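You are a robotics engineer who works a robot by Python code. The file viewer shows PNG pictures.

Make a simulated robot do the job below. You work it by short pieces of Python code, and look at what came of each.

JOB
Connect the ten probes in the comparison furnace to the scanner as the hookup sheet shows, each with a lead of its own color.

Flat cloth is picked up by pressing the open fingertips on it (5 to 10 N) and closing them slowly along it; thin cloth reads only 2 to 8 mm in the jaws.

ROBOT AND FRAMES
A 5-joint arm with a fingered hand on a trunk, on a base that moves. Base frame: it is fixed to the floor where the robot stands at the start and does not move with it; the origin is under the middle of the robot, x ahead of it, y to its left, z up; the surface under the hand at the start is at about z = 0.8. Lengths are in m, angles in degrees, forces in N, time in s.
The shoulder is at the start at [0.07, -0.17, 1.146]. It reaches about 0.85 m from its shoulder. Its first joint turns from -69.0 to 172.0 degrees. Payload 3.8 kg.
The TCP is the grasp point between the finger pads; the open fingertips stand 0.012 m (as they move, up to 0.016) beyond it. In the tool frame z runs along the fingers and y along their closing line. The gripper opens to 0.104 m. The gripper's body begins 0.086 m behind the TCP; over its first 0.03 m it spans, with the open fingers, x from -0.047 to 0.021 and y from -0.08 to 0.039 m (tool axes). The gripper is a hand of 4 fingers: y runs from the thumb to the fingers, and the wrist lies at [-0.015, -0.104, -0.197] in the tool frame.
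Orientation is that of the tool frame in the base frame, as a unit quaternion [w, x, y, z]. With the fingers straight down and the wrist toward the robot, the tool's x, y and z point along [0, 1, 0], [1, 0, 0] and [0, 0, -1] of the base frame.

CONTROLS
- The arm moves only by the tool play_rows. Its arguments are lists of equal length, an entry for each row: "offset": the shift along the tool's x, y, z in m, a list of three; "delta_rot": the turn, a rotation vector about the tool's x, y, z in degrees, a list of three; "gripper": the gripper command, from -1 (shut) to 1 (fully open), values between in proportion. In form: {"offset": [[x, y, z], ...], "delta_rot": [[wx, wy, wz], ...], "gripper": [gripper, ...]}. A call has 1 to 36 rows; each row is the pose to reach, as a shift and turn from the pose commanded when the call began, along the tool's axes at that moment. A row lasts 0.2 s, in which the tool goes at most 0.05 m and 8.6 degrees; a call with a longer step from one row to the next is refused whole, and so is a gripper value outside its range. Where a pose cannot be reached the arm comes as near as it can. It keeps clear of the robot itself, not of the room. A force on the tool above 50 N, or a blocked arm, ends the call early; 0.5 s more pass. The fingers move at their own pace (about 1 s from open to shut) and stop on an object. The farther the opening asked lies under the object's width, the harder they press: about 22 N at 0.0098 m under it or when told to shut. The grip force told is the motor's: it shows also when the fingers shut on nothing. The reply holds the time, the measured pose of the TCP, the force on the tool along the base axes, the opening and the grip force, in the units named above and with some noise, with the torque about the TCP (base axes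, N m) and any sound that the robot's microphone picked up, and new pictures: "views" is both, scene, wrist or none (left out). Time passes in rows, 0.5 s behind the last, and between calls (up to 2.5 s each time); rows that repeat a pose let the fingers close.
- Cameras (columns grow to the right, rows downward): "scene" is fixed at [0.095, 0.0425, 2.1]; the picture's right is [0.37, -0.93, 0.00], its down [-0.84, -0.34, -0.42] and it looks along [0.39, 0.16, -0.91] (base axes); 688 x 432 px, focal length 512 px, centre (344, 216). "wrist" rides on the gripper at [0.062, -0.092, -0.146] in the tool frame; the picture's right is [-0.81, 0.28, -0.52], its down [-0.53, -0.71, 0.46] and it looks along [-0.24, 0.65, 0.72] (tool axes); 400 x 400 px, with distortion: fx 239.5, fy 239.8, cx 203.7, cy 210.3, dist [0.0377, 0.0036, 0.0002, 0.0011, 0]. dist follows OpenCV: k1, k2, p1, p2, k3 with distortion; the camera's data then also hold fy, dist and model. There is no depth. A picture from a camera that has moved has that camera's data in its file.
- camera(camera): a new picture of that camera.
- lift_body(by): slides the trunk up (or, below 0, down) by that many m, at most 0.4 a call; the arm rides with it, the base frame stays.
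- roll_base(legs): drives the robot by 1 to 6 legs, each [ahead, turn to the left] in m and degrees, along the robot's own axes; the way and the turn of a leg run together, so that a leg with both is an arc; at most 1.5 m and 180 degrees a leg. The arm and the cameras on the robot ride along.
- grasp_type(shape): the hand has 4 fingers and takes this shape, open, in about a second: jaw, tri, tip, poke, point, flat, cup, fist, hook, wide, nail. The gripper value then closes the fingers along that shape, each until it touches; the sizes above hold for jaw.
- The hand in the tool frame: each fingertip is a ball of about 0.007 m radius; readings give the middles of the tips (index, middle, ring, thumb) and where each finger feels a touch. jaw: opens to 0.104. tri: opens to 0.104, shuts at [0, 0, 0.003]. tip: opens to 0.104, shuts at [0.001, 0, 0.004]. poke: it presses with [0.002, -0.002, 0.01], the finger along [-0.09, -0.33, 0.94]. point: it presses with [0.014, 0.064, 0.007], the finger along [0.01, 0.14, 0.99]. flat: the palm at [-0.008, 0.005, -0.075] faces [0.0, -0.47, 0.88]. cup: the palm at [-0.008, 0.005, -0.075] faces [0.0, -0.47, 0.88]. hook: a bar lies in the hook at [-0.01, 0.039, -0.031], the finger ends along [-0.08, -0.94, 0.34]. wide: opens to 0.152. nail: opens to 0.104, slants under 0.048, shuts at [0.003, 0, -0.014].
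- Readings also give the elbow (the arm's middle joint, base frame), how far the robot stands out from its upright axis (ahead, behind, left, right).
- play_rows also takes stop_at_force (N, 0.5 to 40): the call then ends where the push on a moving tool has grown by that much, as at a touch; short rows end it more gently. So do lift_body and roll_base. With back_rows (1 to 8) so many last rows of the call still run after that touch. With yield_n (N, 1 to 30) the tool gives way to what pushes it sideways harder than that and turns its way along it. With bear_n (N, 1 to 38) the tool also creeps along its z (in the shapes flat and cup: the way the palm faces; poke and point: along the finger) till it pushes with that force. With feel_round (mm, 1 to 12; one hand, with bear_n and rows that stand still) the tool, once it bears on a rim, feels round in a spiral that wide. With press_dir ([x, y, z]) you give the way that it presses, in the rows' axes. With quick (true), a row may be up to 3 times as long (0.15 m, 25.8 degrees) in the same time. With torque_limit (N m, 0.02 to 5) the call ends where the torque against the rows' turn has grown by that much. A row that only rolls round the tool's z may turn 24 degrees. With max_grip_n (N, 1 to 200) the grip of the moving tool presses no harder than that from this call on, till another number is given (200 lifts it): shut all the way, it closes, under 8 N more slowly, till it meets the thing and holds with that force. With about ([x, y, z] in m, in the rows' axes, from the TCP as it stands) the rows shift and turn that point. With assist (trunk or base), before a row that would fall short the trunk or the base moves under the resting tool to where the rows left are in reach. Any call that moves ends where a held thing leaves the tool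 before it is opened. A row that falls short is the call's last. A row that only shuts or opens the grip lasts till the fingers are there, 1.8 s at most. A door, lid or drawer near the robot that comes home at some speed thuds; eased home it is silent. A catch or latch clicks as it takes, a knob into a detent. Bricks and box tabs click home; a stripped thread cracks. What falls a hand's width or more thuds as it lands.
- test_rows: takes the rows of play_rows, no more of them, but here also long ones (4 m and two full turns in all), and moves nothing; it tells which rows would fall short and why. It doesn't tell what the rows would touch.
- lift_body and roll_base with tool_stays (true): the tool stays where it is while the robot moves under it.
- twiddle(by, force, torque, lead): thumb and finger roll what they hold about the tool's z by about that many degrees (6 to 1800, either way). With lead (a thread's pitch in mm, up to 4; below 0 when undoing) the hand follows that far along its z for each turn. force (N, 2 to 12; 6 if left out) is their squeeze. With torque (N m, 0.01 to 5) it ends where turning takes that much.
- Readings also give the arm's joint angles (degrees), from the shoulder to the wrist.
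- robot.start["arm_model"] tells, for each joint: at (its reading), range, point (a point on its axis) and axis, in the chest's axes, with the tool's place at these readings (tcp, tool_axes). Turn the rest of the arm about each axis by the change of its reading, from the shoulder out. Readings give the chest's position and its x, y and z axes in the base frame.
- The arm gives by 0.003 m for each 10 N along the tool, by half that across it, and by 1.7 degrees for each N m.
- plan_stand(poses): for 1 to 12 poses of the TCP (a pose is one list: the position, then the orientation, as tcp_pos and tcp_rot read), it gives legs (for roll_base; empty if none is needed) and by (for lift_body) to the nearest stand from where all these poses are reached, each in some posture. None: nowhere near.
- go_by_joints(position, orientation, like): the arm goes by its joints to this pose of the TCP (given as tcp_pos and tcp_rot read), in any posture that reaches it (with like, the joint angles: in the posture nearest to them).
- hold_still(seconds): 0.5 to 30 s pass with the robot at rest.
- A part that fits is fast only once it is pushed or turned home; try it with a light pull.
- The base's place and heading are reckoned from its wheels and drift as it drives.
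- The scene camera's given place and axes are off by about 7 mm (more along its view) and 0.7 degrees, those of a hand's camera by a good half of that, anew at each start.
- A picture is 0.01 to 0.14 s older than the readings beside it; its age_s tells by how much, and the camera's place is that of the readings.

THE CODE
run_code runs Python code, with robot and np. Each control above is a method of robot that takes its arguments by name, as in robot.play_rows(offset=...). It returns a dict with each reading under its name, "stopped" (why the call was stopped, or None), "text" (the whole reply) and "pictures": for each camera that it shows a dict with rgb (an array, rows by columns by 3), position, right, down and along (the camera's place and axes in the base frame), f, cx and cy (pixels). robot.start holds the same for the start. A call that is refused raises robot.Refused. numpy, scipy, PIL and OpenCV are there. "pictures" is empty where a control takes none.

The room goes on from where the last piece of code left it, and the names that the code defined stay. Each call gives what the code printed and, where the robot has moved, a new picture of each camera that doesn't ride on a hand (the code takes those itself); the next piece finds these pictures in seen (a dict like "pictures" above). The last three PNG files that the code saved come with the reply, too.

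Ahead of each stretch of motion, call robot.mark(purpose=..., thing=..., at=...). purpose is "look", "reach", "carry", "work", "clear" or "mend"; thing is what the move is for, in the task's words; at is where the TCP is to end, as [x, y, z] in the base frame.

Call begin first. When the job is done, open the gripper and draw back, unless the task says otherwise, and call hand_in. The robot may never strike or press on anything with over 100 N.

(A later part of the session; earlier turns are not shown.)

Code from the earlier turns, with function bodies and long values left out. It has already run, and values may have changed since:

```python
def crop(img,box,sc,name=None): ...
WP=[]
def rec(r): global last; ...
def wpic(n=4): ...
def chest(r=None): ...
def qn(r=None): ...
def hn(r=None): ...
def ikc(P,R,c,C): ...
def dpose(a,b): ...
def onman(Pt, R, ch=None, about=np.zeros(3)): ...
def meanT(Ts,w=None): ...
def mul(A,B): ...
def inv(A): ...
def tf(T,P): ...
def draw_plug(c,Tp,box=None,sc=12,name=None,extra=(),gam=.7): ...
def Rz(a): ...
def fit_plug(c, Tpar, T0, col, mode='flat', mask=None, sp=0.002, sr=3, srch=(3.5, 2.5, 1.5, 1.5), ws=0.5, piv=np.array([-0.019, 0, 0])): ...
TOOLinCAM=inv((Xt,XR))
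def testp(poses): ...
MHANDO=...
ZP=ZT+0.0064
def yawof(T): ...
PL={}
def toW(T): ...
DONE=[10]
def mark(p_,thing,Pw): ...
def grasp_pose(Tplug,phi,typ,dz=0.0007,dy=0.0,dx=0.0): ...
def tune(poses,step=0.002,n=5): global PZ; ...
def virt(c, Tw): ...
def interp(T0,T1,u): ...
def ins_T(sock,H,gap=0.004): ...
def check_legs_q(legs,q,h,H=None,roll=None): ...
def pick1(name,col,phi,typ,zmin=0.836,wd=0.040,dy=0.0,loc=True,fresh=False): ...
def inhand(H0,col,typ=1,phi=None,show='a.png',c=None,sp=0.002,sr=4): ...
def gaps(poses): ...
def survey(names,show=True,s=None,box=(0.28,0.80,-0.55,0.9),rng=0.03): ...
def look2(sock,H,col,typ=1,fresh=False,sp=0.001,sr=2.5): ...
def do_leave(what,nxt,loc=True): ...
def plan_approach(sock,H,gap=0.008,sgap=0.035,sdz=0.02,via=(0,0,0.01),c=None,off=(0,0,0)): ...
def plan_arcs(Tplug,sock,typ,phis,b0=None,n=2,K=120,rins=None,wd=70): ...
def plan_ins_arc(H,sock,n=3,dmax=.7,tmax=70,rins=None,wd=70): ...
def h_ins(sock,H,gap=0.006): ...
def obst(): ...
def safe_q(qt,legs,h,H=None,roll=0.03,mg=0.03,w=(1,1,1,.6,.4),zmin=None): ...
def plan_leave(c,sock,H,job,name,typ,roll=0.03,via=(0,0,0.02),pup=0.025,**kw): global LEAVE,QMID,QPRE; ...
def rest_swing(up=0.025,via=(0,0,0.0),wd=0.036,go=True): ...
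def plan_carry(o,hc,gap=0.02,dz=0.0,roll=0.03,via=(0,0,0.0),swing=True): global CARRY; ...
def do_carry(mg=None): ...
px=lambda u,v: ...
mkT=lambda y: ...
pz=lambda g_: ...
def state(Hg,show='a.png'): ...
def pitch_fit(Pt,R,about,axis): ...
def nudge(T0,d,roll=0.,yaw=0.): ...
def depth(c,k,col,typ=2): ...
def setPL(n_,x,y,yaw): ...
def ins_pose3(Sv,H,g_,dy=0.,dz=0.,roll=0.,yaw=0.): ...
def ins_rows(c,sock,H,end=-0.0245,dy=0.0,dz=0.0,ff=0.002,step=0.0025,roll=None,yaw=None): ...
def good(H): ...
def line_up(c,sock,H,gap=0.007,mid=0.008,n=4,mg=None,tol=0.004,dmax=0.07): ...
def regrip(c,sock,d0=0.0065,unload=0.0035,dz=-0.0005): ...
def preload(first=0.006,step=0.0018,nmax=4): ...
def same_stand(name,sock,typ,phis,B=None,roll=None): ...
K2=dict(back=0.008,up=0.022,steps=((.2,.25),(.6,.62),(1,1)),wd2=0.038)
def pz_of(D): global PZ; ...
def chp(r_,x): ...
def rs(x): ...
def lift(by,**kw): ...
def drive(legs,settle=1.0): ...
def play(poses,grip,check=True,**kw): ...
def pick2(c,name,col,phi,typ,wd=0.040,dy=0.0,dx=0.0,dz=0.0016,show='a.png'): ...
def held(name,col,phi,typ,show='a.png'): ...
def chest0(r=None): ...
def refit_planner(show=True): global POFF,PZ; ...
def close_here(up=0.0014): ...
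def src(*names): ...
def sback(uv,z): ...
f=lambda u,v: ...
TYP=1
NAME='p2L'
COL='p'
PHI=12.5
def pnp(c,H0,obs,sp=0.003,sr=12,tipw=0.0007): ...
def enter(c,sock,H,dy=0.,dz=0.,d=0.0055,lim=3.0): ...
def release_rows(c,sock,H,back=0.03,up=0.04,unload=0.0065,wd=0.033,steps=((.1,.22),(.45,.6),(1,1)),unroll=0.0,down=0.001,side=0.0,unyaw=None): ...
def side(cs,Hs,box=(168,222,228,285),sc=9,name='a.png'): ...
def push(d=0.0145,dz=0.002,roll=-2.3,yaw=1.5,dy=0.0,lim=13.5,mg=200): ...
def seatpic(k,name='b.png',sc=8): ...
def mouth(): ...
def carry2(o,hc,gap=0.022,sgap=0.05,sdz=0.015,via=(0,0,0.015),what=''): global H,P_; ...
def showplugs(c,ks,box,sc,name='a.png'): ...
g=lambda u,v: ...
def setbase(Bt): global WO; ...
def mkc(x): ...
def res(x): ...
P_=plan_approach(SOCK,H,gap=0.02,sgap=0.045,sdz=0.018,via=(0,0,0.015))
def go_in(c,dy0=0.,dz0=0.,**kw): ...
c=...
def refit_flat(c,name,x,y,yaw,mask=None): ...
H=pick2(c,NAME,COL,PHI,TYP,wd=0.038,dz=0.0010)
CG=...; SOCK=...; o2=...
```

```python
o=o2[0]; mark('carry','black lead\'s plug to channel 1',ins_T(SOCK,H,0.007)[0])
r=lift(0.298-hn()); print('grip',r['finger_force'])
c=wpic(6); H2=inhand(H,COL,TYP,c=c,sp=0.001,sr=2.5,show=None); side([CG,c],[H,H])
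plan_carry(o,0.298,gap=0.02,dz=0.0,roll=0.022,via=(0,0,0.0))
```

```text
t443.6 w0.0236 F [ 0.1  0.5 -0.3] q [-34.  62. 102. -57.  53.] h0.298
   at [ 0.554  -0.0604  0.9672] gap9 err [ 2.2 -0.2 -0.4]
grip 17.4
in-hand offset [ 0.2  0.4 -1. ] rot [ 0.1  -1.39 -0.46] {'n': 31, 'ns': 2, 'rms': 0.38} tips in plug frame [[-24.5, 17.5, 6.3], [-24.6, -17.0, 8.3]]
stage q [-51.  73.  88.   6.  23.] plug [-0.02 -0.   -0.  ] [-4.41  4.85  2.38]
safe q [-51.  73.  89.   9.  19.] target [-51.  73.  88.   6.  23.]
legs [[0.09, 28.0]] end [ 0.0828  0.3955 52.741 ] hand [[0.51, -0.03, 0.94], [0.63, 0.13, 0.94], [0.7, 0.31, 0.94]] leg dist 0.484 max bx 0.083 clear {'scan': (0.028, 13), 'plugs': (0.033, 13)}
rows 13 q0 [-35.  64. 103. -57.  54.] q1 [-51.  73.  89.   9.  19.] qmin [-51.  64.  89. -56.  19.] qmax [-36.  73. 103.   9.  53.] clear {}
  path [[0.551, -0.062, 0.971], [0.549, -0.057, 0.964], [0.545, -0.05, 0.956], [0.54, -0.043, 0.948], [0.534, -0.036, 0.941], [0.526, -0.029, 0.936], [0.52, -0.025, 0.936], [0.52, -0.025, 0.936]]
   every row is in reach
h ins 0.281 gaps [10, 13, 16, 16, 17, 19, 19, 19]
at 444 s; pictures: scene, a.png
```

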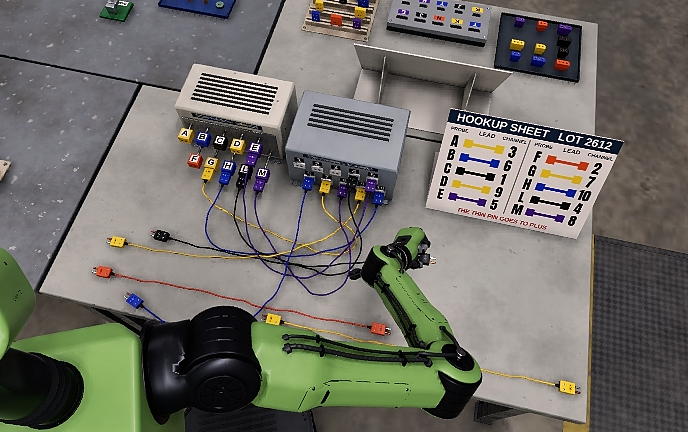

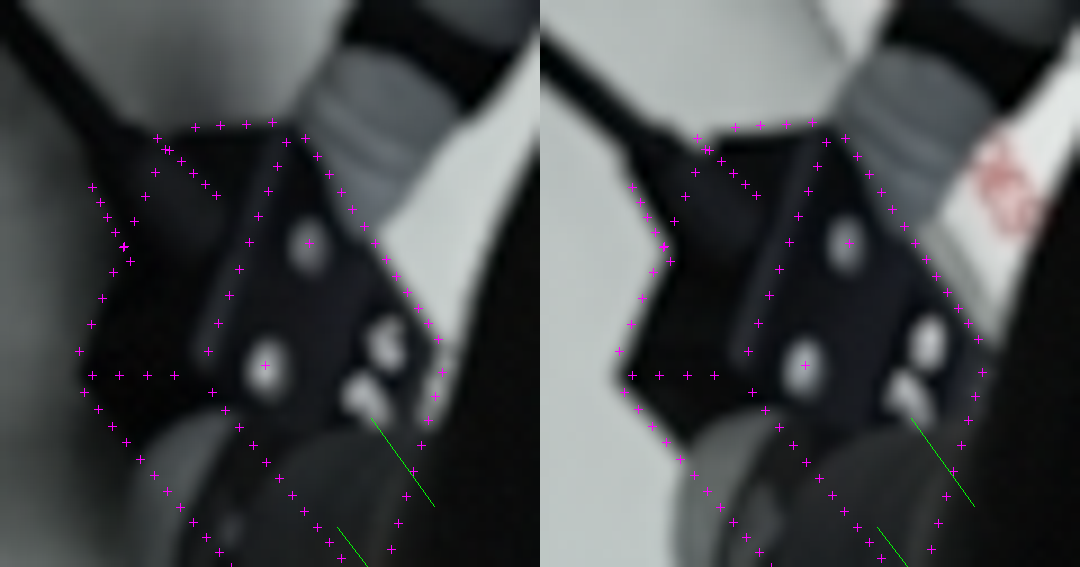

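```python
r=do_carry()
if r is not None and not r['stopped']:
    c,H2=look2(SOCK,H,COL,TYP,fresh=True); side([CG,c],[H,H]); crop(c['rgb'],(0,0,400,400),2,'b.png'); h_ins(SOCK,H)
```

```text
t446.5 w0.0236 F [ 0.4  0.6 -0.3] q [-51.  73.  89.   8.  19.] h0.298
   at [ 0.5173 -0.0255  0.9325] gap21 err [-2.7 -0.1 -3.4]
grip 17.9
t448.9 w0.0236 F [ 0.1 -0.7 -0.3] q [-52.  74.  90.   7.  20.] h0.298
   at [0.6937 0.3053 0.938 ] gap15
  base [ 0.0799  0.3938 52.141 ] roll 0.0234 pitch 0.0001 poff [ 4. -3. -2.]
grip 17.5
coarse [2. 1. 0.] 14.6
{'ne': 138, 'holes': ['1+', '1-', '2+', '2-'], 'mad': 0.18, 'shift': array([-2.7, -1. ,  0.5]), 'rot': array([ 0.21, -0.44,  0.14]), 'sd': array([0.28, 0.1 , 0.18])}
  WO change at hand [-0.7 -0.   0.5] yaw 0.14
in-hand offset [-0.2 -0.  -0.6] rot [-1.35 -0.7  -0.11] {'n': 34, 'ns': 2, 'rms': 0.42} tips in plug frame [[-24.1, 17.8, 6.2], [-24.4, -16.8, 7.3]]
old H pins [-31.8  11.4  22.2] rot [-4.08  3.7   7.11]
new H pins [-31.3  12.2  22.4] rot [-5.83  3.22  7.97]
square at end [ 2.62 -5.25 -2.95] h [np.float64(0.264)] now 0.298
ins [0.08, 0.39, 52.28] h0.274 M13 q[-44, 68, 83, 8, 19] Dx2.4 Sl3.4
at 450 s; pictures: scene, a.png, b.png
```

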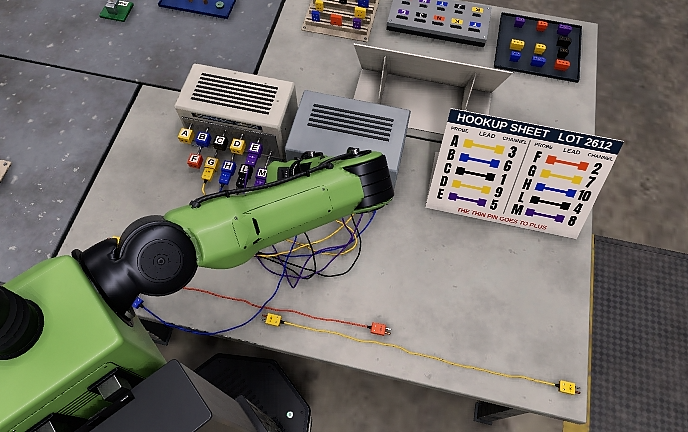

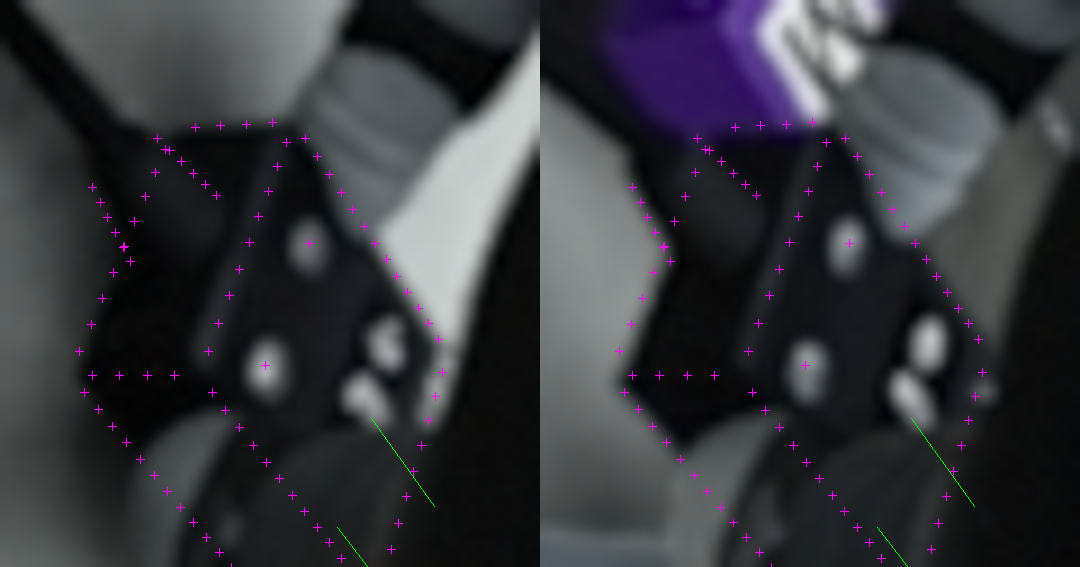

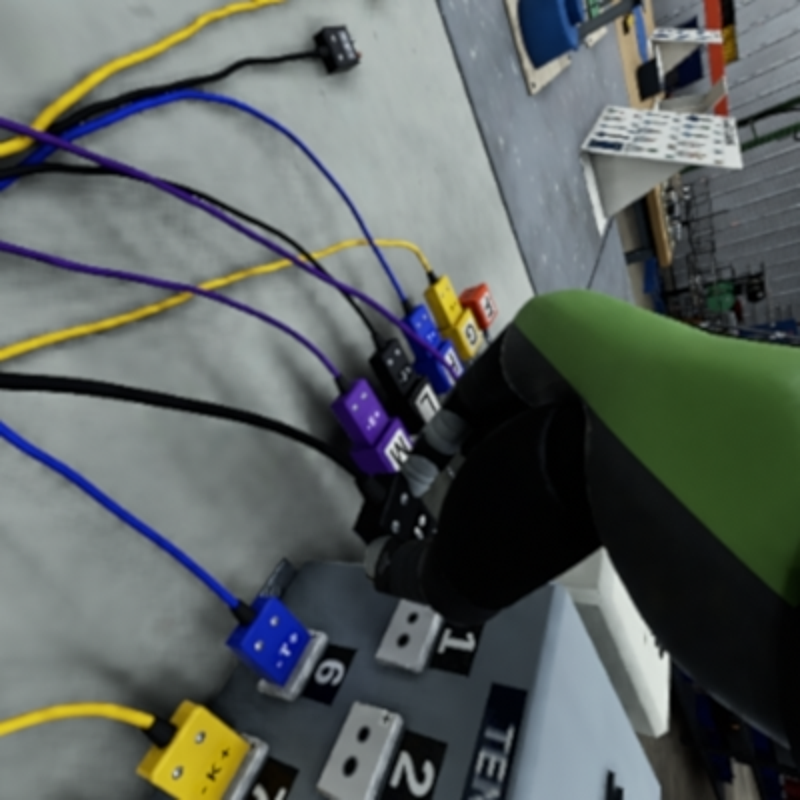

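```python
H=interp(H,H2,0.35)
r=line_up(c,SOCK,H,gap=0.0055,mid=0.006,n=4)
c,H2=look2(SOCK,H,COL,TYP); side([WP[-2],c],[H,H],name='b.png')
```

```text
h 0.274 by -0.024 {'scan': (0.005, 13, 3)} end {'scan': (0.006, 13), 'plugs': (0.052, 13)} gaps [14, 14, 15, 15, 15] rot [0.   5.39 0.  ] q [-48.  73.  85.  10.  28.]
t451.2 w0.0235 F [-0.  -0.2 -0.6] q [-48.  73.  84.  11.  27.] h0.298
   at [0.7212 0.2979 0.9409] gap17 err [-4.4 -1.6 -3.4]
t452.2 w0.0235 F [0.1 0.2 0.3] q [-48.  72.  84.  11.  27.] h0.274
   at [0.7206 0.2969 0.9177] gap16 err [-0.6 -1.   0.8]
grip 17.7
{'ne': 224, 'holes': ['2+', '2-'], 'mad': 0.27, 'shift': array([0.9, 0.2, 0.2]), 'rot': array([-0.09,  0.44, -0.09]), 'sd': array([0.2 , 0.06, 0.12])}
  WO change at hand [0.9 0.2 0.2] yaw -0.09
in-hand offset [-0.1  0.2 -0.6] rot [-0.4   0.23 -0.99] {'n': 32, 'ns': 2, 'rms': 0.37} tips in plug frame [[-23.8, 17.2, 6.3], [-23.3, -16.3, 7.3]]
old H pins [-3.3 -0.8  0.3] rot [-0.24  6.16  0.2 ]
new H pins [-2.8 -0.6 -0.1] rot [-0.49  6.84 -0.15]
square at end [-0.34  0.51  0.26] h [np.float64(0.268)] now 0.274
at 452 s; pictures: scene, a.png, b.png
```

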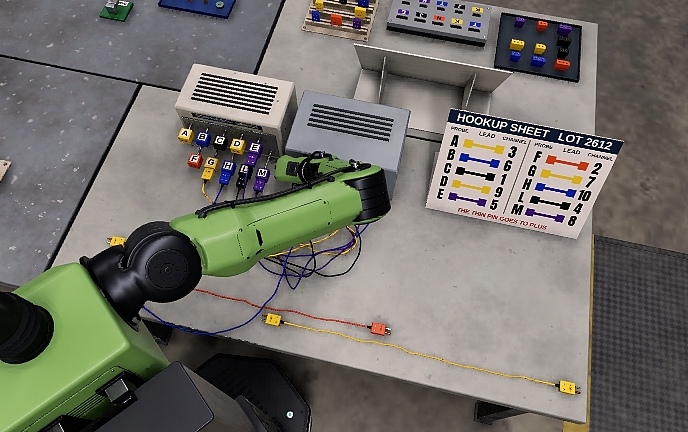

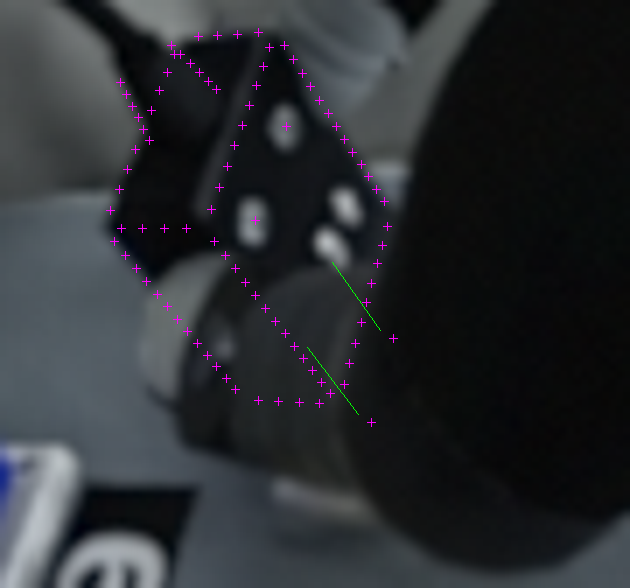

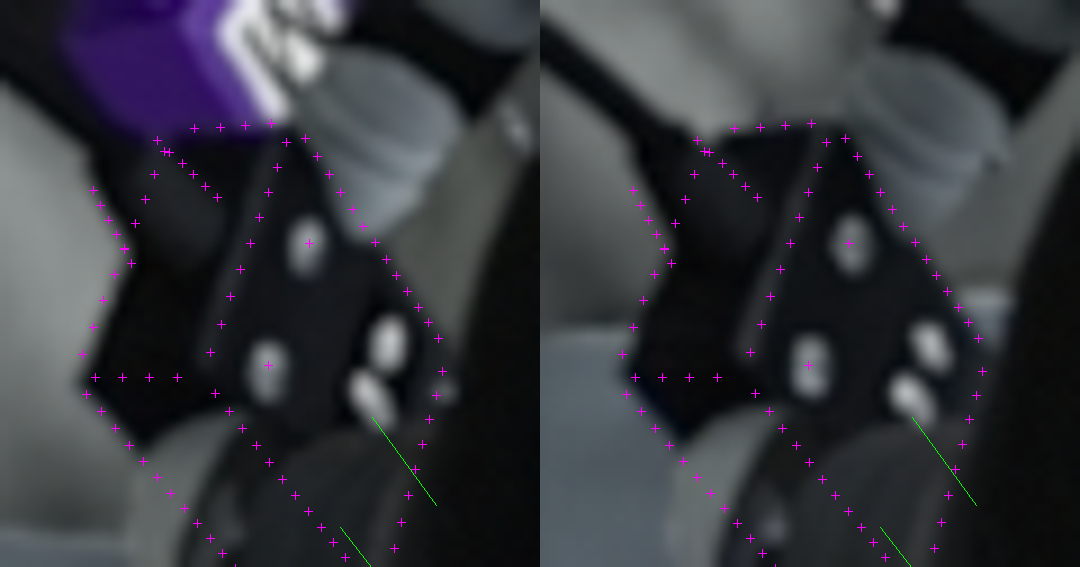

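```python
H=interp(H,H2,0.35); mark('work','black lead\'s plug into channel 1',ins_T(SOCK,H,-0.015)[0])
c,ok=go_in(c,dz0=0.0,d=0.0185,dz=0.0,roll=-3.5,yaw=1.5,dy=-0.003,lim=16); print(ok)
```

```text
t453.5 w0.0235 F [-1.8 -0.2 -0.2] q [-45.  70.  83.  10.  22.] h0.274
   at [0.7289 0.2972 0.9143] gap15 err [-6.6 -2.1 -4.2]
cmd pins [ 6.  -0.2 -0.6]
{'ne': 222, 'holes': ['2+', '2-', 'D+', 'D-'], 'mad': 0.27, 'shift': array([-0.4,  0.3,  0.7]), 'rot': array([-0.02,  0.4 ,  0.03]), 'sd': array([0.18, 0.05, 0.1 ])}
  WO change at hand [-0.4  0.3  0.7] yaw 0.03
pins [ 3.9  0.1 -1. ] [-0.09  2.97 -0.08]
gaps 13
t455.8 w0.0250 F [-13.2   0.4   4.3] q [-42.  67.  83.   6.  14.] h0.274 HEARD snap
   at [0.7424 0.2984 0.9136] gap16 err [-10.3   1.8  -4.6]
   grip 22.2 torque [0.14 0.1  0.02] [0.0052, 0.0163, 0.0032] [0.0039, -0.0173, 0.0016]
   on plug F [13.2 -0.2 -4.3] M [-0.13 -0.08 -0.02]
{'ne': 219, 'holes': ['2+', '2-', 'D+', 'D-'], 'mad': 0.28, 'shift': array([ 0.2, -0.3,  0.5]), 'rot': array([-0.  ,  0.27,  0.01]), 'sd': array([0.14, 0.04, 0.07])}
  WO change at hand [ 0.2 -0.3  0.5] yaw 0.01
tool-based pins [18.9  0.6  3.5] [-3.05 -3.76  1.07]
depth in 1 14.8 mm rms 0.23 n 41
True
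at 456 s; pictures: scene, b.png
```

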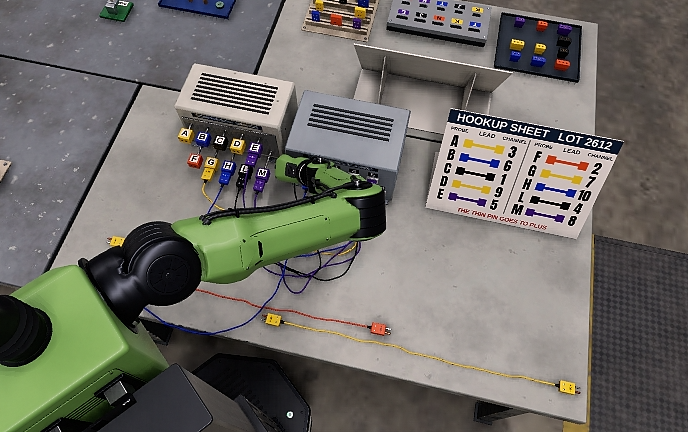

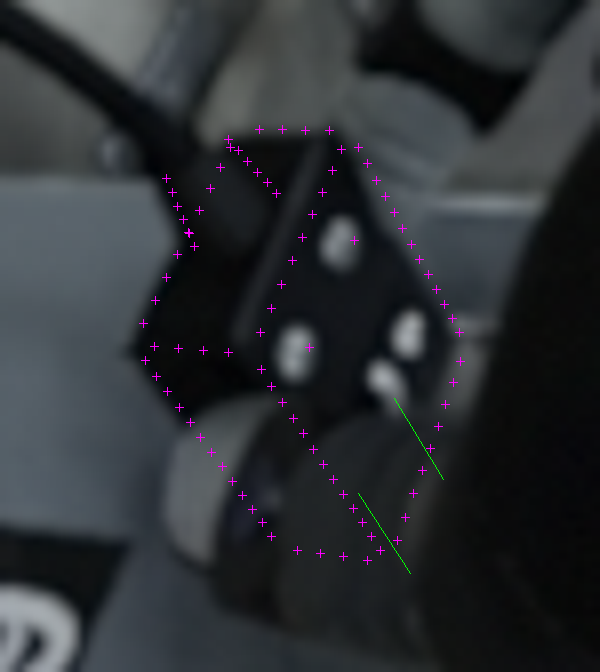

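```python
r=push(d=0.0012,dz=0.0017,roll=0,yaw=0,dy=0.0,lim=7); mouth(); c=seatpic(SOCK); depth(c,SOCK,COL,TYP)
DONE.append(1); survey({'rR':None,'y3L':None},show=False)
out=plan_arcs(PL['rR'],2,2,[28,32,35],K=80)
```

```text
gaps 12
t456.3 w0.0251 F [-14.1   1.5   2.8] q [-42.  67.  83.   6.  14.] h0.274
   at [0.743 0.298 0.915] gap17 err [-10.3   2.1  -6.1]
   grip 21.6 torque [0.09 0.08 0.03] [0.0052, 0.0163, 0.0032] [0.0039, -0.0173, 0.0016]
   on plug F [14.1 -1.3 -2.8] M [-0.08 -0.02 -0.  ]
{'ne': 232, 'holes': ['2+', '2-', 'D+', 'D-'], 'mad': 0.29, 'shift': array([-0.2, -0.5,  0.3]), 'rot': array([-0.01,  0.36, -0.04]), 'sd': array([0.16, 0.04, 0.07])}
  WO change at hand [-0.2 -0.5  0.3] yaw -0.04
tool-based pins [19.7  0.6  4.4] [-3.07 -3.61  1.05]
depth in 1 15.6 mm rms 0.25 n 41
rR score 0.60 [0.404 0.003] yaw -88
y3L score 0.58 [0.368 0.269] yaw 88
0 c127 phi28 [[-0.31, 0.0]] [-0.11, 0.15, 52.19] h0.103 M21 q[-43, 60, 132, -99, 79] Dx2.0 Sl-2.6 
      arc [0.3, -4.5] detour 0.01 s1.00 [0.08, 0.38, 47.69] h0.260 M23 q[-47, 75, 88, 8, 25] Dx3.6 Sl6.0
1 c130 phi28 [[-0.32, 7.68]] [-0.1, 0.13, 60.0] h0.120 M20 q[-52, 61, 131, -98, 92] Dx2.4 Sl-2.6 
      arc [0.32, -10.5] detour 0.00 s1.00 [0.08, 0.39, 49.5] h0.280 M26 q[-47, 71, 84, 11, 22] Dx2.8 Sl4.0
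2 c121 phi32 [[-0.33, 13.0]] [-0.09, 0.11, 65.19] h0.119 M21 q[-54, 59, 131, -104, 93] Dx2.7 Sl-2.8 
      arc [0.32, -16.5] detour 0.00 s0.50 [0.08, 0.38, 48.69] h0.279 M23 q[-44, 69, 85, 8, 17] Dx2.5 Sl3.5
3 c122 phi32 [[-0.31, 7.0]] [-0.09, 0.14, 59.19] h0.105 M21 q[-51, 61, 133, -104, 88] Dx2.6 Sl-2.9 
      arc [0.3, -10.5] detour 0.00 s1.00 [0.08, 0.38, 48.69] h0.278 M24 q[-44, 69, 85, 8, 17] Dx2.5 Sl3.5
4 c123 phi35 [[-0.31, 11.0]] [-0.09, 0.13, 63.19] h0.104 M21 q[-55, 60, 134, -107, 91] Dx3.0 Sl-3.1 
      arc [0.3, -15.0] detour 0.00 s0.50 [0.08, 0.38, 48.19] h0.283 M23 q[-42, 66, 86, 7, 12] Dx2.1 Sl2.9
5 c126 phi35 [[-0.37, 16.68], [0.0, 6.13]] [-0.1, 0.08, 75.0] h0.154 M20 q[-54, 52, 123, -102, 95] Dx2.4 Sl-2.4 
      arc [0.38, -28.5] detour 0.00 s0.00 [0.08, 0.4, 46.5] h0.281 M24 q[-43, 67, 84, 10, 12] Dx2.4 Sl3.0
at 456 s; pictures: scene, b.png
```

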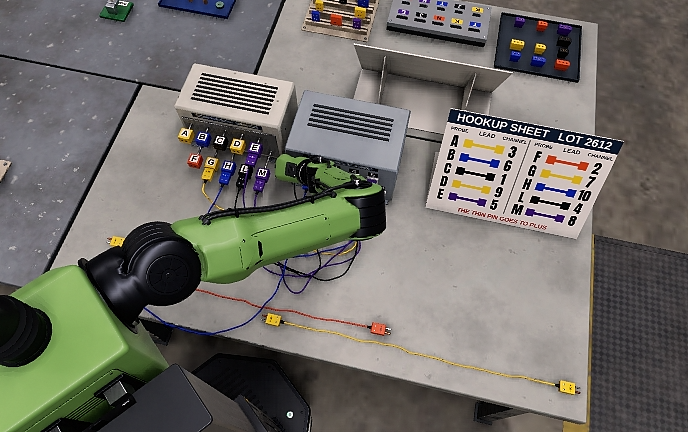

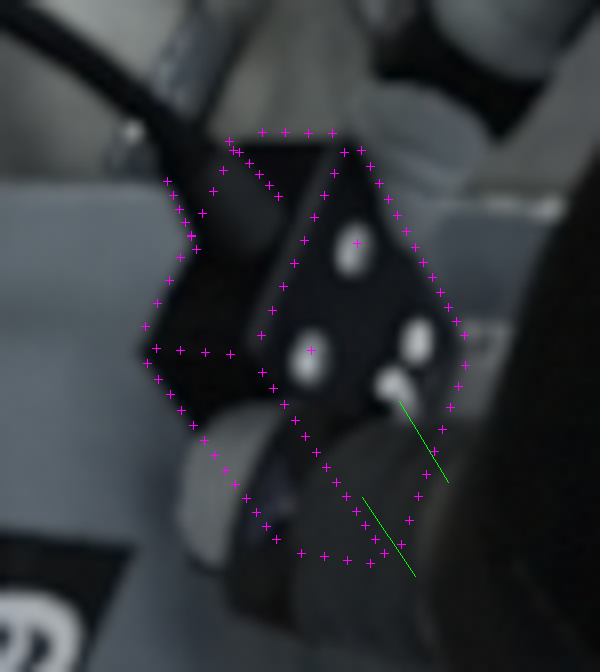

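```python
plan_leave(c,1,H,out[4],'rR',2,unload=0.009,unroll=3.5,down=-0.0005,side=0.001,via=(-0.02,0,0.01),wd=0.033,**K2)
print('QPRE',QPRE.round(0),'QMID',QMID.round(0))
```

```text
pre: h0.112 turn [-1.22 -2.61  0.83] q [ -57.   63.  135. -109.   94.] clear {'table': (0.028, 1)}
safe q [ -57.   63.  135. -109.   94.] target [ -57.   63.  135. -109.   94.]
legs [[-0.31, 11.0]] end [-0.0858  0.1313 63.1931] hand [[0.54, 0.18, 1.0], [0.47, 0.1, 1.0], [0.41, 0.01, 1.0]] leg dist 0.488 max bx 0.080 clear {}
release clear {'scan': (-0.0, 5, 0), 'plugs': (0.001, 0, 0)} 
swing 20 [ -59.   63.   82. -109.   34.] [-51.  80. 135.  16.  94.] {'scan': (0.009, 5, 0), 'plugs': (0.014, 1, 2)}
  path [[0.737, 0.296, 0.944], [0.734, 0.301, 0.941], [0.668, 0.305, 0.945], [0.607, 0.237, 0.973], [0.561, 0.192, 0.995], [0.535, 0.186, 1.008]]
25 every row is in reach
gaps [12, 14, 5, 1, 3, 7, 9, 9]
QPRE [ -57.   63.  135. -109.   94.] QMID [ -57.   63.  135. -109.   94.]
at 456 s; pictures: scene
```

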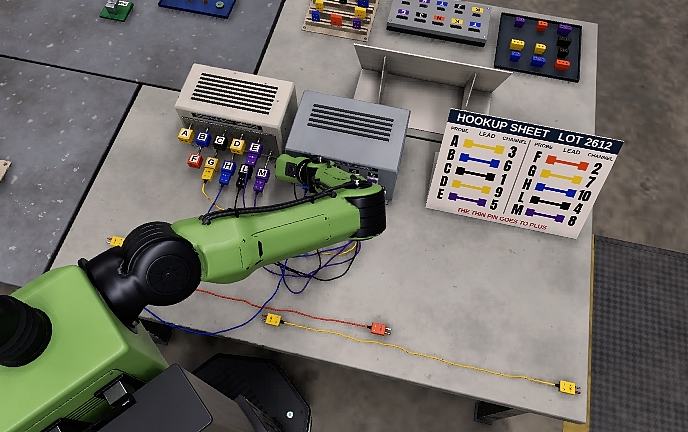

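```python
c=do_leave('black lead\'s plug in channel 1','orange lead\'s right plug',loc=False)
if c is not None: c=pick1(NAME,COL,PHI,TYP,wd=0.036,loc=False)
```

```text
t458.2 w0.0347 F [-0.2 -0.8 -0.2] q [-51.  80.  80.  20.  33.] h0.274
   at [0.7326 0.2951 0.9367] gap20 err [-4.2 -1.1 -7.3]
t462.6 w0.0391 F [ 0.5 -0.7 -1. ] q [ -58.   64.  136. -109.   95.] h0.274
   at [0.5331 0.1845 1.0062] gap9 err [-2.3 -1.7 -1.5]
t465.1 w0.0391 F [0.7 0.5 0. ] q [ -58.   64.  139. -112.   95.] h0.274
   at [0.4047 0.0076 1.0165] gap22
  base [-0.0836  0.1297 63.2931] roll 0.0390 pitch 0.0000 poff [ 3. -2. -1.]
h exact [(np.float64(0.103), array([ -55.3,   60.2,  133.6, -106.8,   92.1]))] by -0.171
t468.5 w0.0391 F [ 0.4 -0.1  0.4] q [ -58.   64.  138. -111.   96.] h0.103
   at [0.3998 0.01   0.8432] gap16 err [-4.9  2.4 -2.3]
rR score 0.77 mid [ 0.4017 -0.0032  0.8064] yaw -88.0 moved [-2.5 -6.2  0. ] {'n': 65, 'ns': 2, 'rms': 0.19}
to go [  0.1  -5.6 -27.2] [ 1.    2.36 -1.81] off-square [-0.05 -0.13  0.05] M17 {'table': (0.005, 1)}
at 469 s; pictures: scene, b.png, a.png
```

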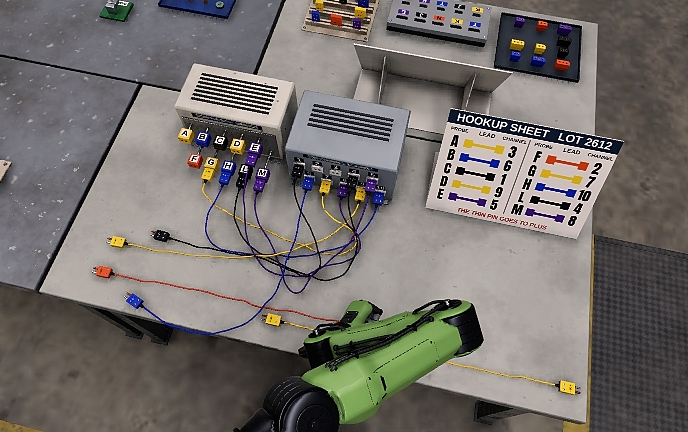

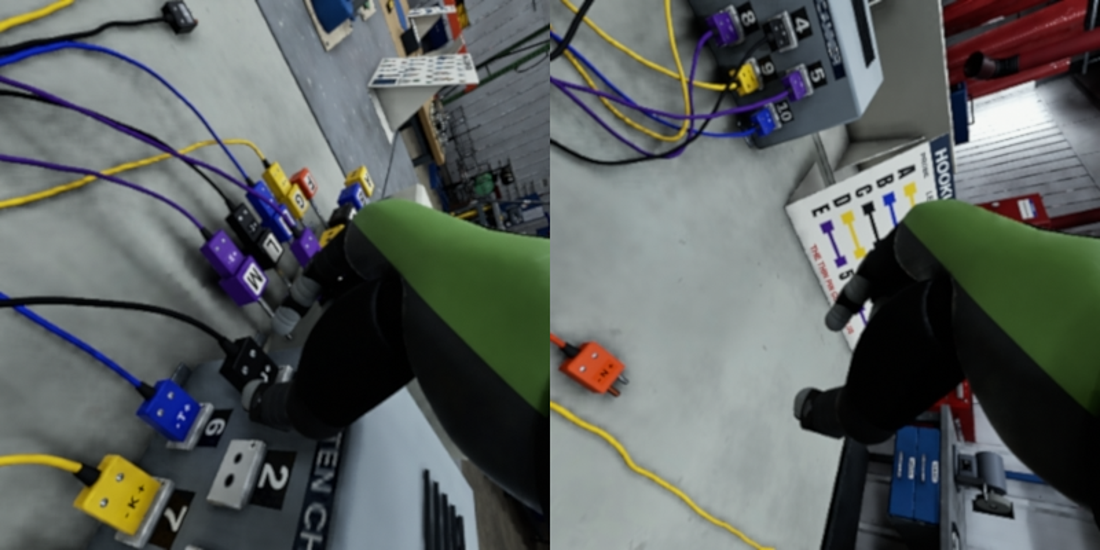

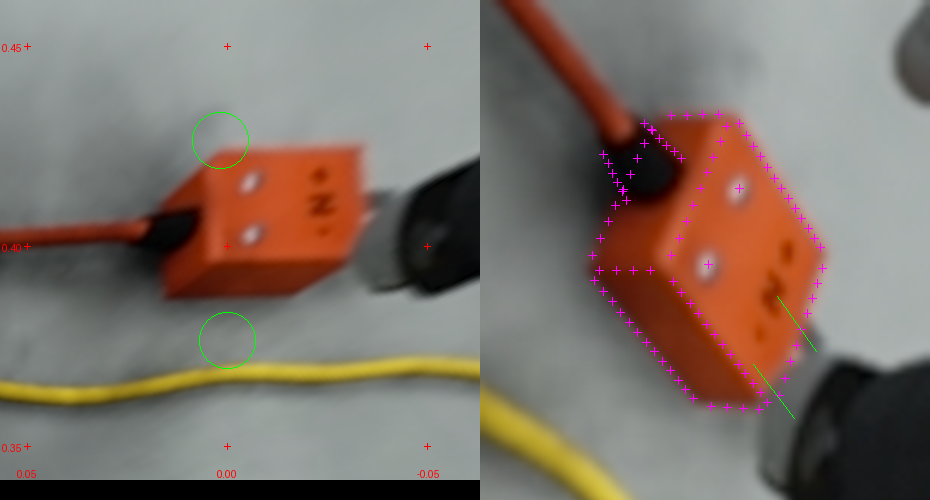

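```python
H=pick2(c,NAME,COL,PHI,TYP,wd=0.035,dz=0.0008)
if H is not None:
    print(good(H)); CG=WP[-1]; SOCK=2; o2=plan_ins_arc(H,SOCK); print((tf(inv(H),np.array(last['fingertips'])[[0,3]])*1e3).round(1))
```

```text
t471.8 w0.0212 F [ 0.  -0.4  0.1] q [ -57.   61.  134. -106.   95.] h0.103
   at [0.4029 0.0046 0.815 ] gap16 err [-1.6 -1.7 -1.1]
grip 18.2
{'n': 40, 'ns': 2, 'rms': 0.25} tool z 0.8155 in-hand offset [ 0.1 -0.8 -1. ] rot [-0.61  0.04  0.01]
True
0 c60 arc [  0.3 -14. ] detour 0.00 s0.75 [0.08, 0.38, 49.29] h0.296 M24 q[-41, 63, 83, 9, 10] Dx2.0 Sl2.6
1 c65 arc [  0.26 -12.  ] detour 0.00 s0.75 [0.06, 0.35, 51.29] h0.278 M24 q[-40, 66, 84, 6, 15] Dx2.3 Sl2.8
2 c72 arc [  0.29 -18.  ] detour 0.00 s0.00 [0.08, 0.36, 45.29] h0.247 M17 q[-42, 72, 93, 1, 16] Dx2.8 Sl4.0
[[-23.4  17.3   6. ]
 [-23.7 -16.7   6.7]]
at 472 s; pictures: scene, a.png
```

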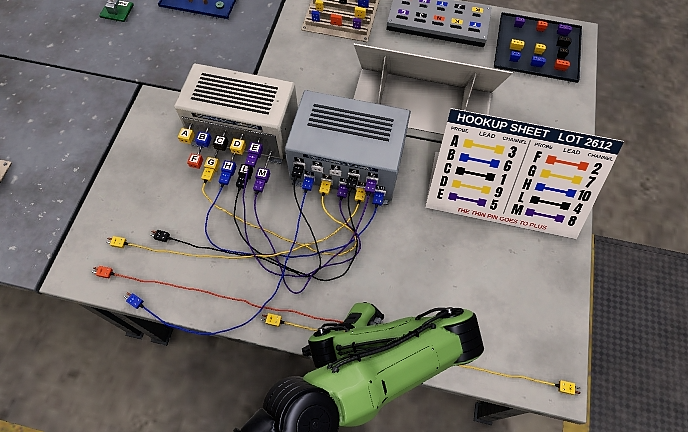

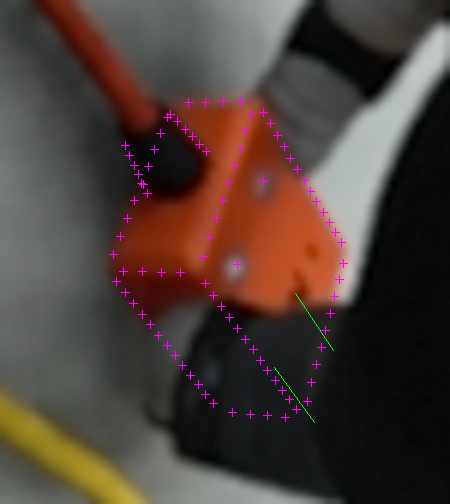

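```python
o=o2[0]; mark('carry','orange lead\'s plug to channel 2',ins_T(SOCK,H,0.007)[0]); check_legs_q([o[0]],qn(),0.2,H,roll=0.03)
r=lift(0.10); print('grip',r['finger_force'])
if not r['stopped']: r=drive([o[0]]); print('grip',r['finger_force'])
c=wpic(6); H2=inhand(H,COL,TYP,c=c,sp=0.001,sr=2.5,show=None); side([CG,c],[H,H]); crop(c['rgb'],(0,0,400,400),2,'b.png')
hi=h_ins(SOCK,H); print(h_ins(SOCK,H,0.02))
```

```text
legs [[0.3, -14.0]] end [ 0.0825  0.3787 49.2931] hand [[0.4, 0.0, 0.91], [0.46, 0.07, 0.91], [0.52, 0.14, 0.91]] leg dist 0.499 max bx 0.082 clear {}
t473.5 w0.0212 F [-0.1 -0.8  0.6] q [ -57.   61.  134. -107.   94.] h0.203
   at [0.4035 0.0022 0.9158] gap17 err [ 0.5 -2.3  0.8]
grip 17.9
t476.5 w0.0212 F [-0.6 -0.3  0.1] q [ -57.   60.  132. -104.   94.] h0.201
   at [0.5144 0.1385 0.9106] gap7
  base [ 0.0753  0.3768 49.7931] roll 0.0247 pitch 0.0000 poff [ 3. -5.  2.]
grip 17.6
in-hand offset [ 0.7 -0.6 -1.2] rot [ 0.28  0.01 -0.29] {'n': 38, 'ns': 2, 'rms': 0.34} tips in plug frame [[-24.1, 17.1, 5.9], [-25.3, -17.4, 6.4]]
ins [0.08, 0.38, 49.79] h0.282 M16 q[-41, 65, 80, 12, 13] Dx2.3 Sl2.8
ins [0.08, 0.38, 49.79] h0.293 M15 q[-41, 62, 80, 11, 10] Dx2.0 Sl2.5
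0.2930138937502438
at 478 s; pictures: scene, a.png, b.png
```

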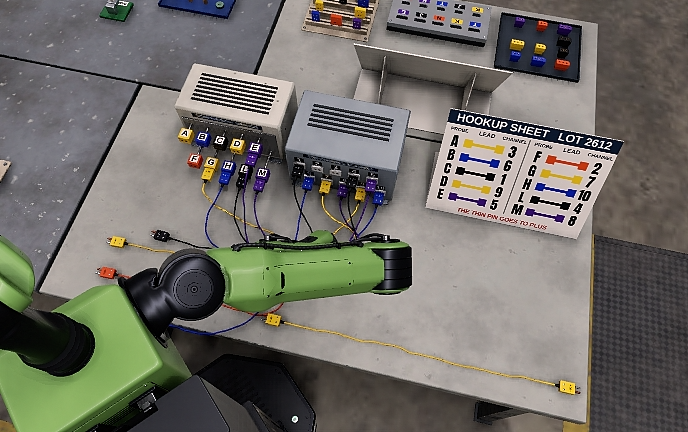

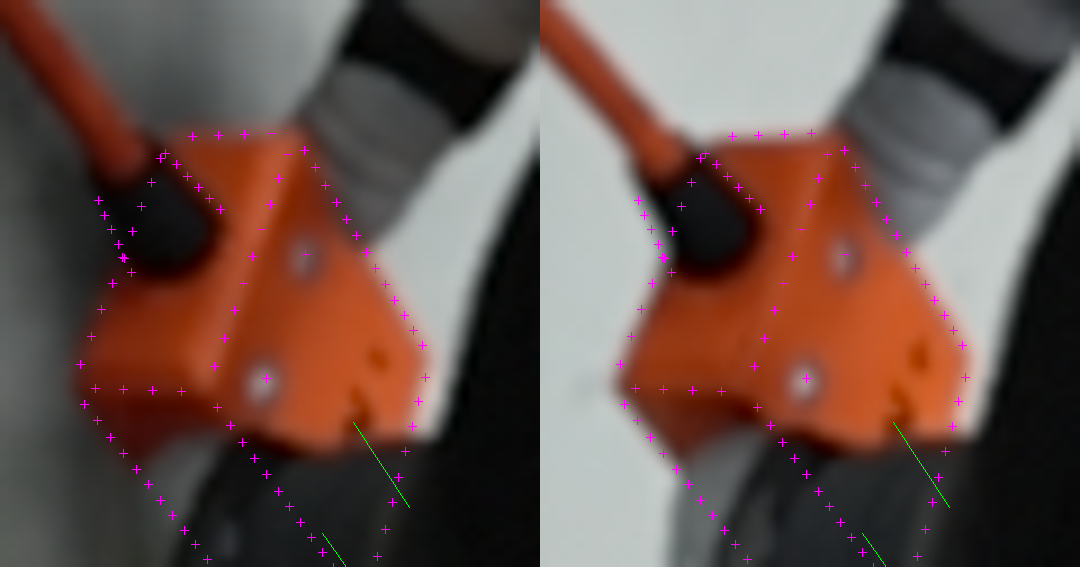

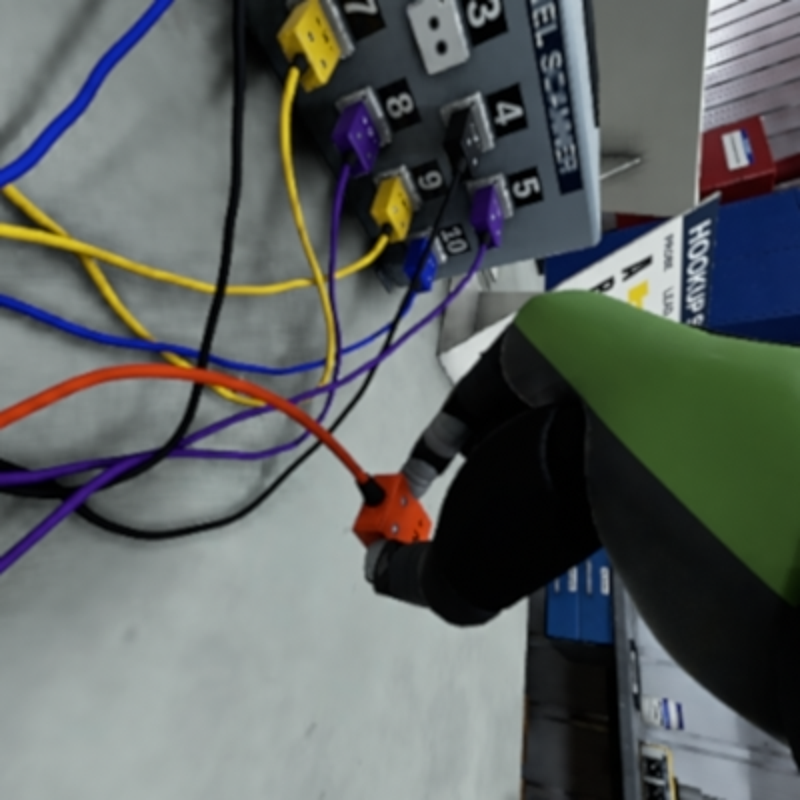

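```python
H=meanT([H,H2]); r=lift(0.294-hn())
def swing_in(**kw):
    global P_
    P_=plan_approach(SOCK,H,**kw)
    if not testp(P_).startswith('every'): tune(P_)
    Qs=np.array([ikc(*T,*chest())[0] for T in P_]); print(testp(P_)[:60],gaps(P_),Qs.min(0).round(0),Qs.max(0).round(0))
    if testp(P_).startswith('every') and Qs[:,1].max()<79 and (TYP==1 or Qs[:,4].min()>0) and max(gaps(P_))<27:
        r=play(P_,-1); print('grip',r['finger_force'])
        c,H2=look2(SOCK,H,COL,TYP,fresh=True); side([CG,c],[H,H]); crop(c['rgb'],(0,0,400,400),2,'b.png'); return c,H2
    return None,None
c,H2=swing_in(gap=0.02,sgap=0.045,sdz=0.018,via=(0,0,0.01))
```

```text
t479.1 w0.0207 F [-0.3  0.  -0.5] q [ -57.   60.  132. -104.   94.] h0.294
   at [0.5165 0.1371 1.004 ] gap10 err [ 2.  -1.4  0.4]
rows 23 [ -61.   61.   83. -103.   11.] [-44.  83. 132.  10.  92.] end rot [-0.89  1.61  0.96] {'scan': (0.02, 13, 21), 'plugs': (0.013, 0, 22)} gaps [11, 8, 2, 2, 10, 15, 17]
  path [[0.522, 0.141, 1.006], [0.555, 0.16, 0.994], [0.59, 0.185, 0.976], [0.628, 0.212, 0.951], [0.666, 0.236, 0.936], [0.702, 0.243, 0.93], [0.704, 0.248, 0.916]] every row is in reach
every row is in reach [11, 9, 6, 1, 2, 8, 14, 15, 15] [ -61.   61.   83. -103.   11.] [-44.  83. 132.  10.  92.]
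at 479 s; pictures: scene
```

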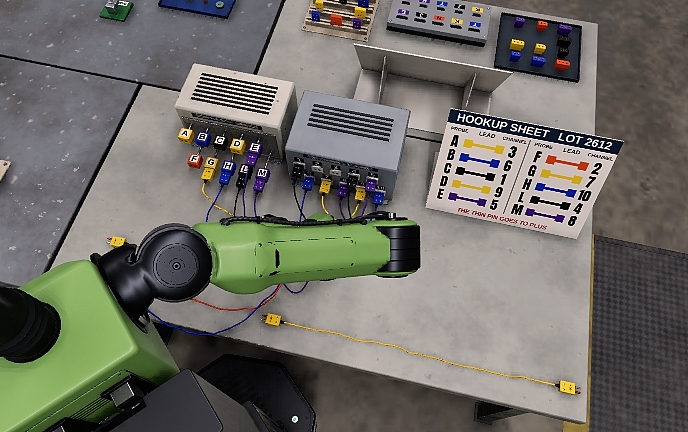

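```python
c,H2=swing_in(gap=0.02,sgap=0.042,sdz=0.012,via=(0,0,-0.012))
```

```text
rows 21 [ -59.   61.   83. -103.   11.] [-44.  75. 132.  10.  92.] end rot [-0.89  1.61  0.96] {'scan': (0.02, 13, 20), 'plugs': (0.013, 0, 20)} gaps [11, 9, 6, 3, 5, 10, 15, 17, 17]
  path [[0.522, 0.141, 1.004], [0.556, 0.162, 0.979], [0.594, 0.188, 0.953], [0.634, 0.215, 0.932], [0.674, 0.24, 0.927], [0.704, 0.248, 0.916], [0.704, 0.248, 0.916]] every row is in reach
every row is in reach [11, 9, 6, 3, 5, 10, 15, 15] [ -59.   61.   83. -103.   11.] [-44.  75. 132.  10.  92.]
t483.9 w0.0207 F [-0.8  0.2 -0.5] q [-44.  62.  83.  10.  10.] h0.294
   at [0.6979 0.2465 0.9097] gap18 err [-6.3 -1.1 -6.1]
grip 18.3
coarse [3. 2. 0.] 14.8
{'ne': 204, 'holes': ['3+', '3-'], 'mad': 0.24, 'shift': array([-1.2, -0.2,  1. ]), 'rot': array([-0.08,  0.22,  0.07]), 'sd': array([0.23, 0.06, 0.17])}
  WO change at hand [1.8 1.8 1. ] yaw 0.07
in-hand offset [ 0.5 -0.4 -0.6] rot [ 1.15 -3.4  -1.05] {'n': 37, 'ns': 2, 'rms': 0.24} tips in plug frame [[-23.8, 17.0, 5.4], [-23.3, -16.3, 7.4]]
old H pins [-23.1   0.3  -3.9] rot [-0.86  1.64  1.  ]
new H pins [-23.    0.   -1.4] rot [ 0.47 -1.78  0.09]
square at end [ 3.08 -7.17 -3.93] h [np.float64(0.255)] now 0.294
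at 484 s; pictures: scene, a.png, b.png
```

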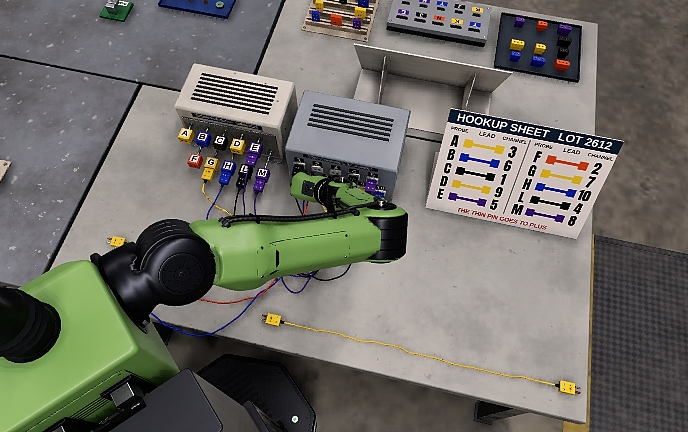

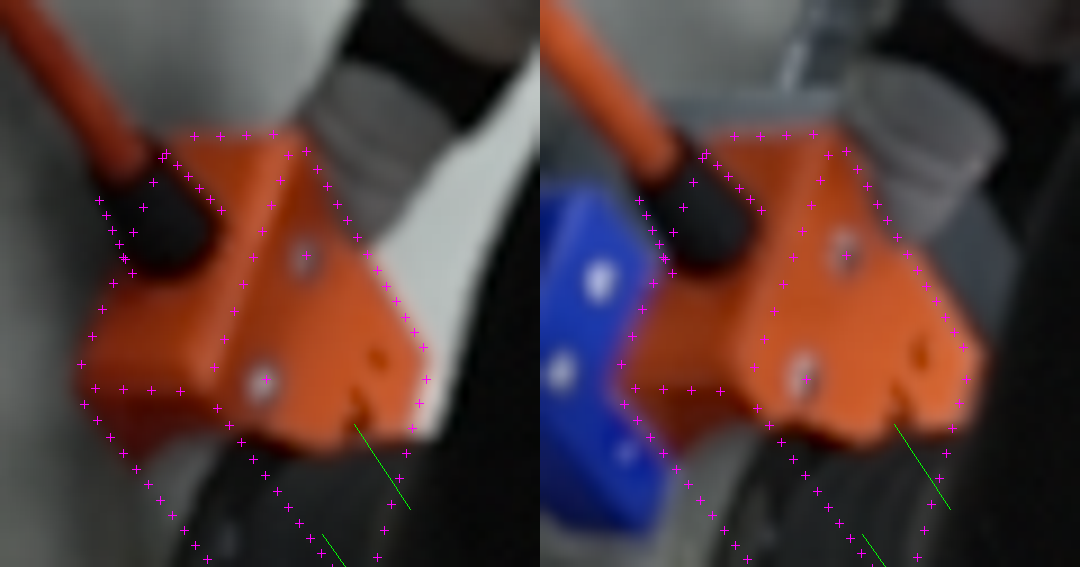

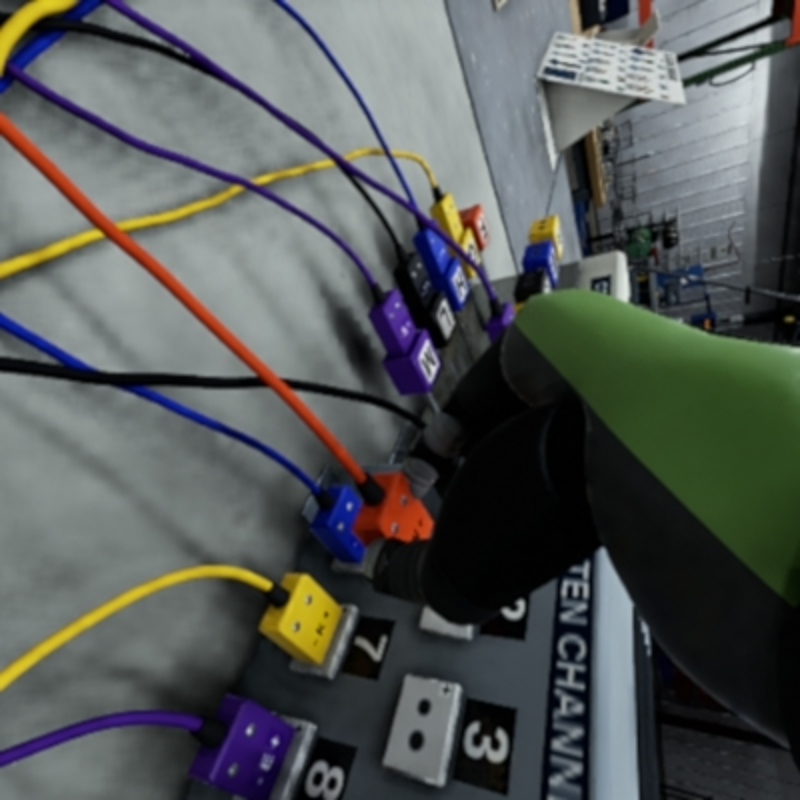

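```python
H=interp(H,H2,0.25)
r=line_up(c,SOCK,H,gap=0.0055,mid=0.006,n=4)
c,H2=look2(SOCK,H,COL,TYP); side([CG,c],[H,H],name='b.png')
```

```text
h 0.277 by -0.017 {'scan': (0.005, 13, 3), 'plugs': (0.012, 0, 1)} end {'scan': (0.005, 13), 'plugs': (0.009, 0)} gaps [15, 16, 16, 16, 16] rot [0.  5.1 0. ] q [-46.  71.  83.  12.  22.]
t485.0 w0.0207 F [ 0.1  0.6 -1.2] q [-46.  70.  83.  12.  21.] h0.294
   at [0.7192 0.2487 0.9353] gap18 err [-5.4 -1.5 -3.7]
t486.0 w0.0201 F [0.2 0.8 0.3] q [-46.  71.  82.  13.  21.] h0.277
   at [0.7196 0.2487 0.9169] gap19 err [ 0.3 -0.  -1.4]
grip 18.1
{'ne': 240, 'holes': ['3+', '3-', 'D+', 'D-'], 'mad': 0.31, 'shift': array([ 0. , -0.6,  0.6]), 'rot': array([-0.05,  0.14, -0.17]), 'sd': array([0.22, 0.05, 0.11])}
  WO change at hand [ 0.  -0.6  0.6] yaw -0.17
in-hand offset [ 0.8 -0.5 -0.5] rot [ 1.9  -1.65  2.1 ] {'n': 37, 'ns': 2, 'rms': 0.31} tips in plug frame [[-23.3, 17.3, 4.8], [-24.3, -15.5, 7.5]]
old H pins [-4.3  0.   0.8] rot [0.15 5.36 0.03]
new H pins [-3.9  1.6  1.8] rot [2.02 4.54 2.4 ]
square at end [ 0.87 -1.37 -0.51] h [np.float64(0.263)] now 0.277
at 486 s; pictures: scene, a.png, b.png
```

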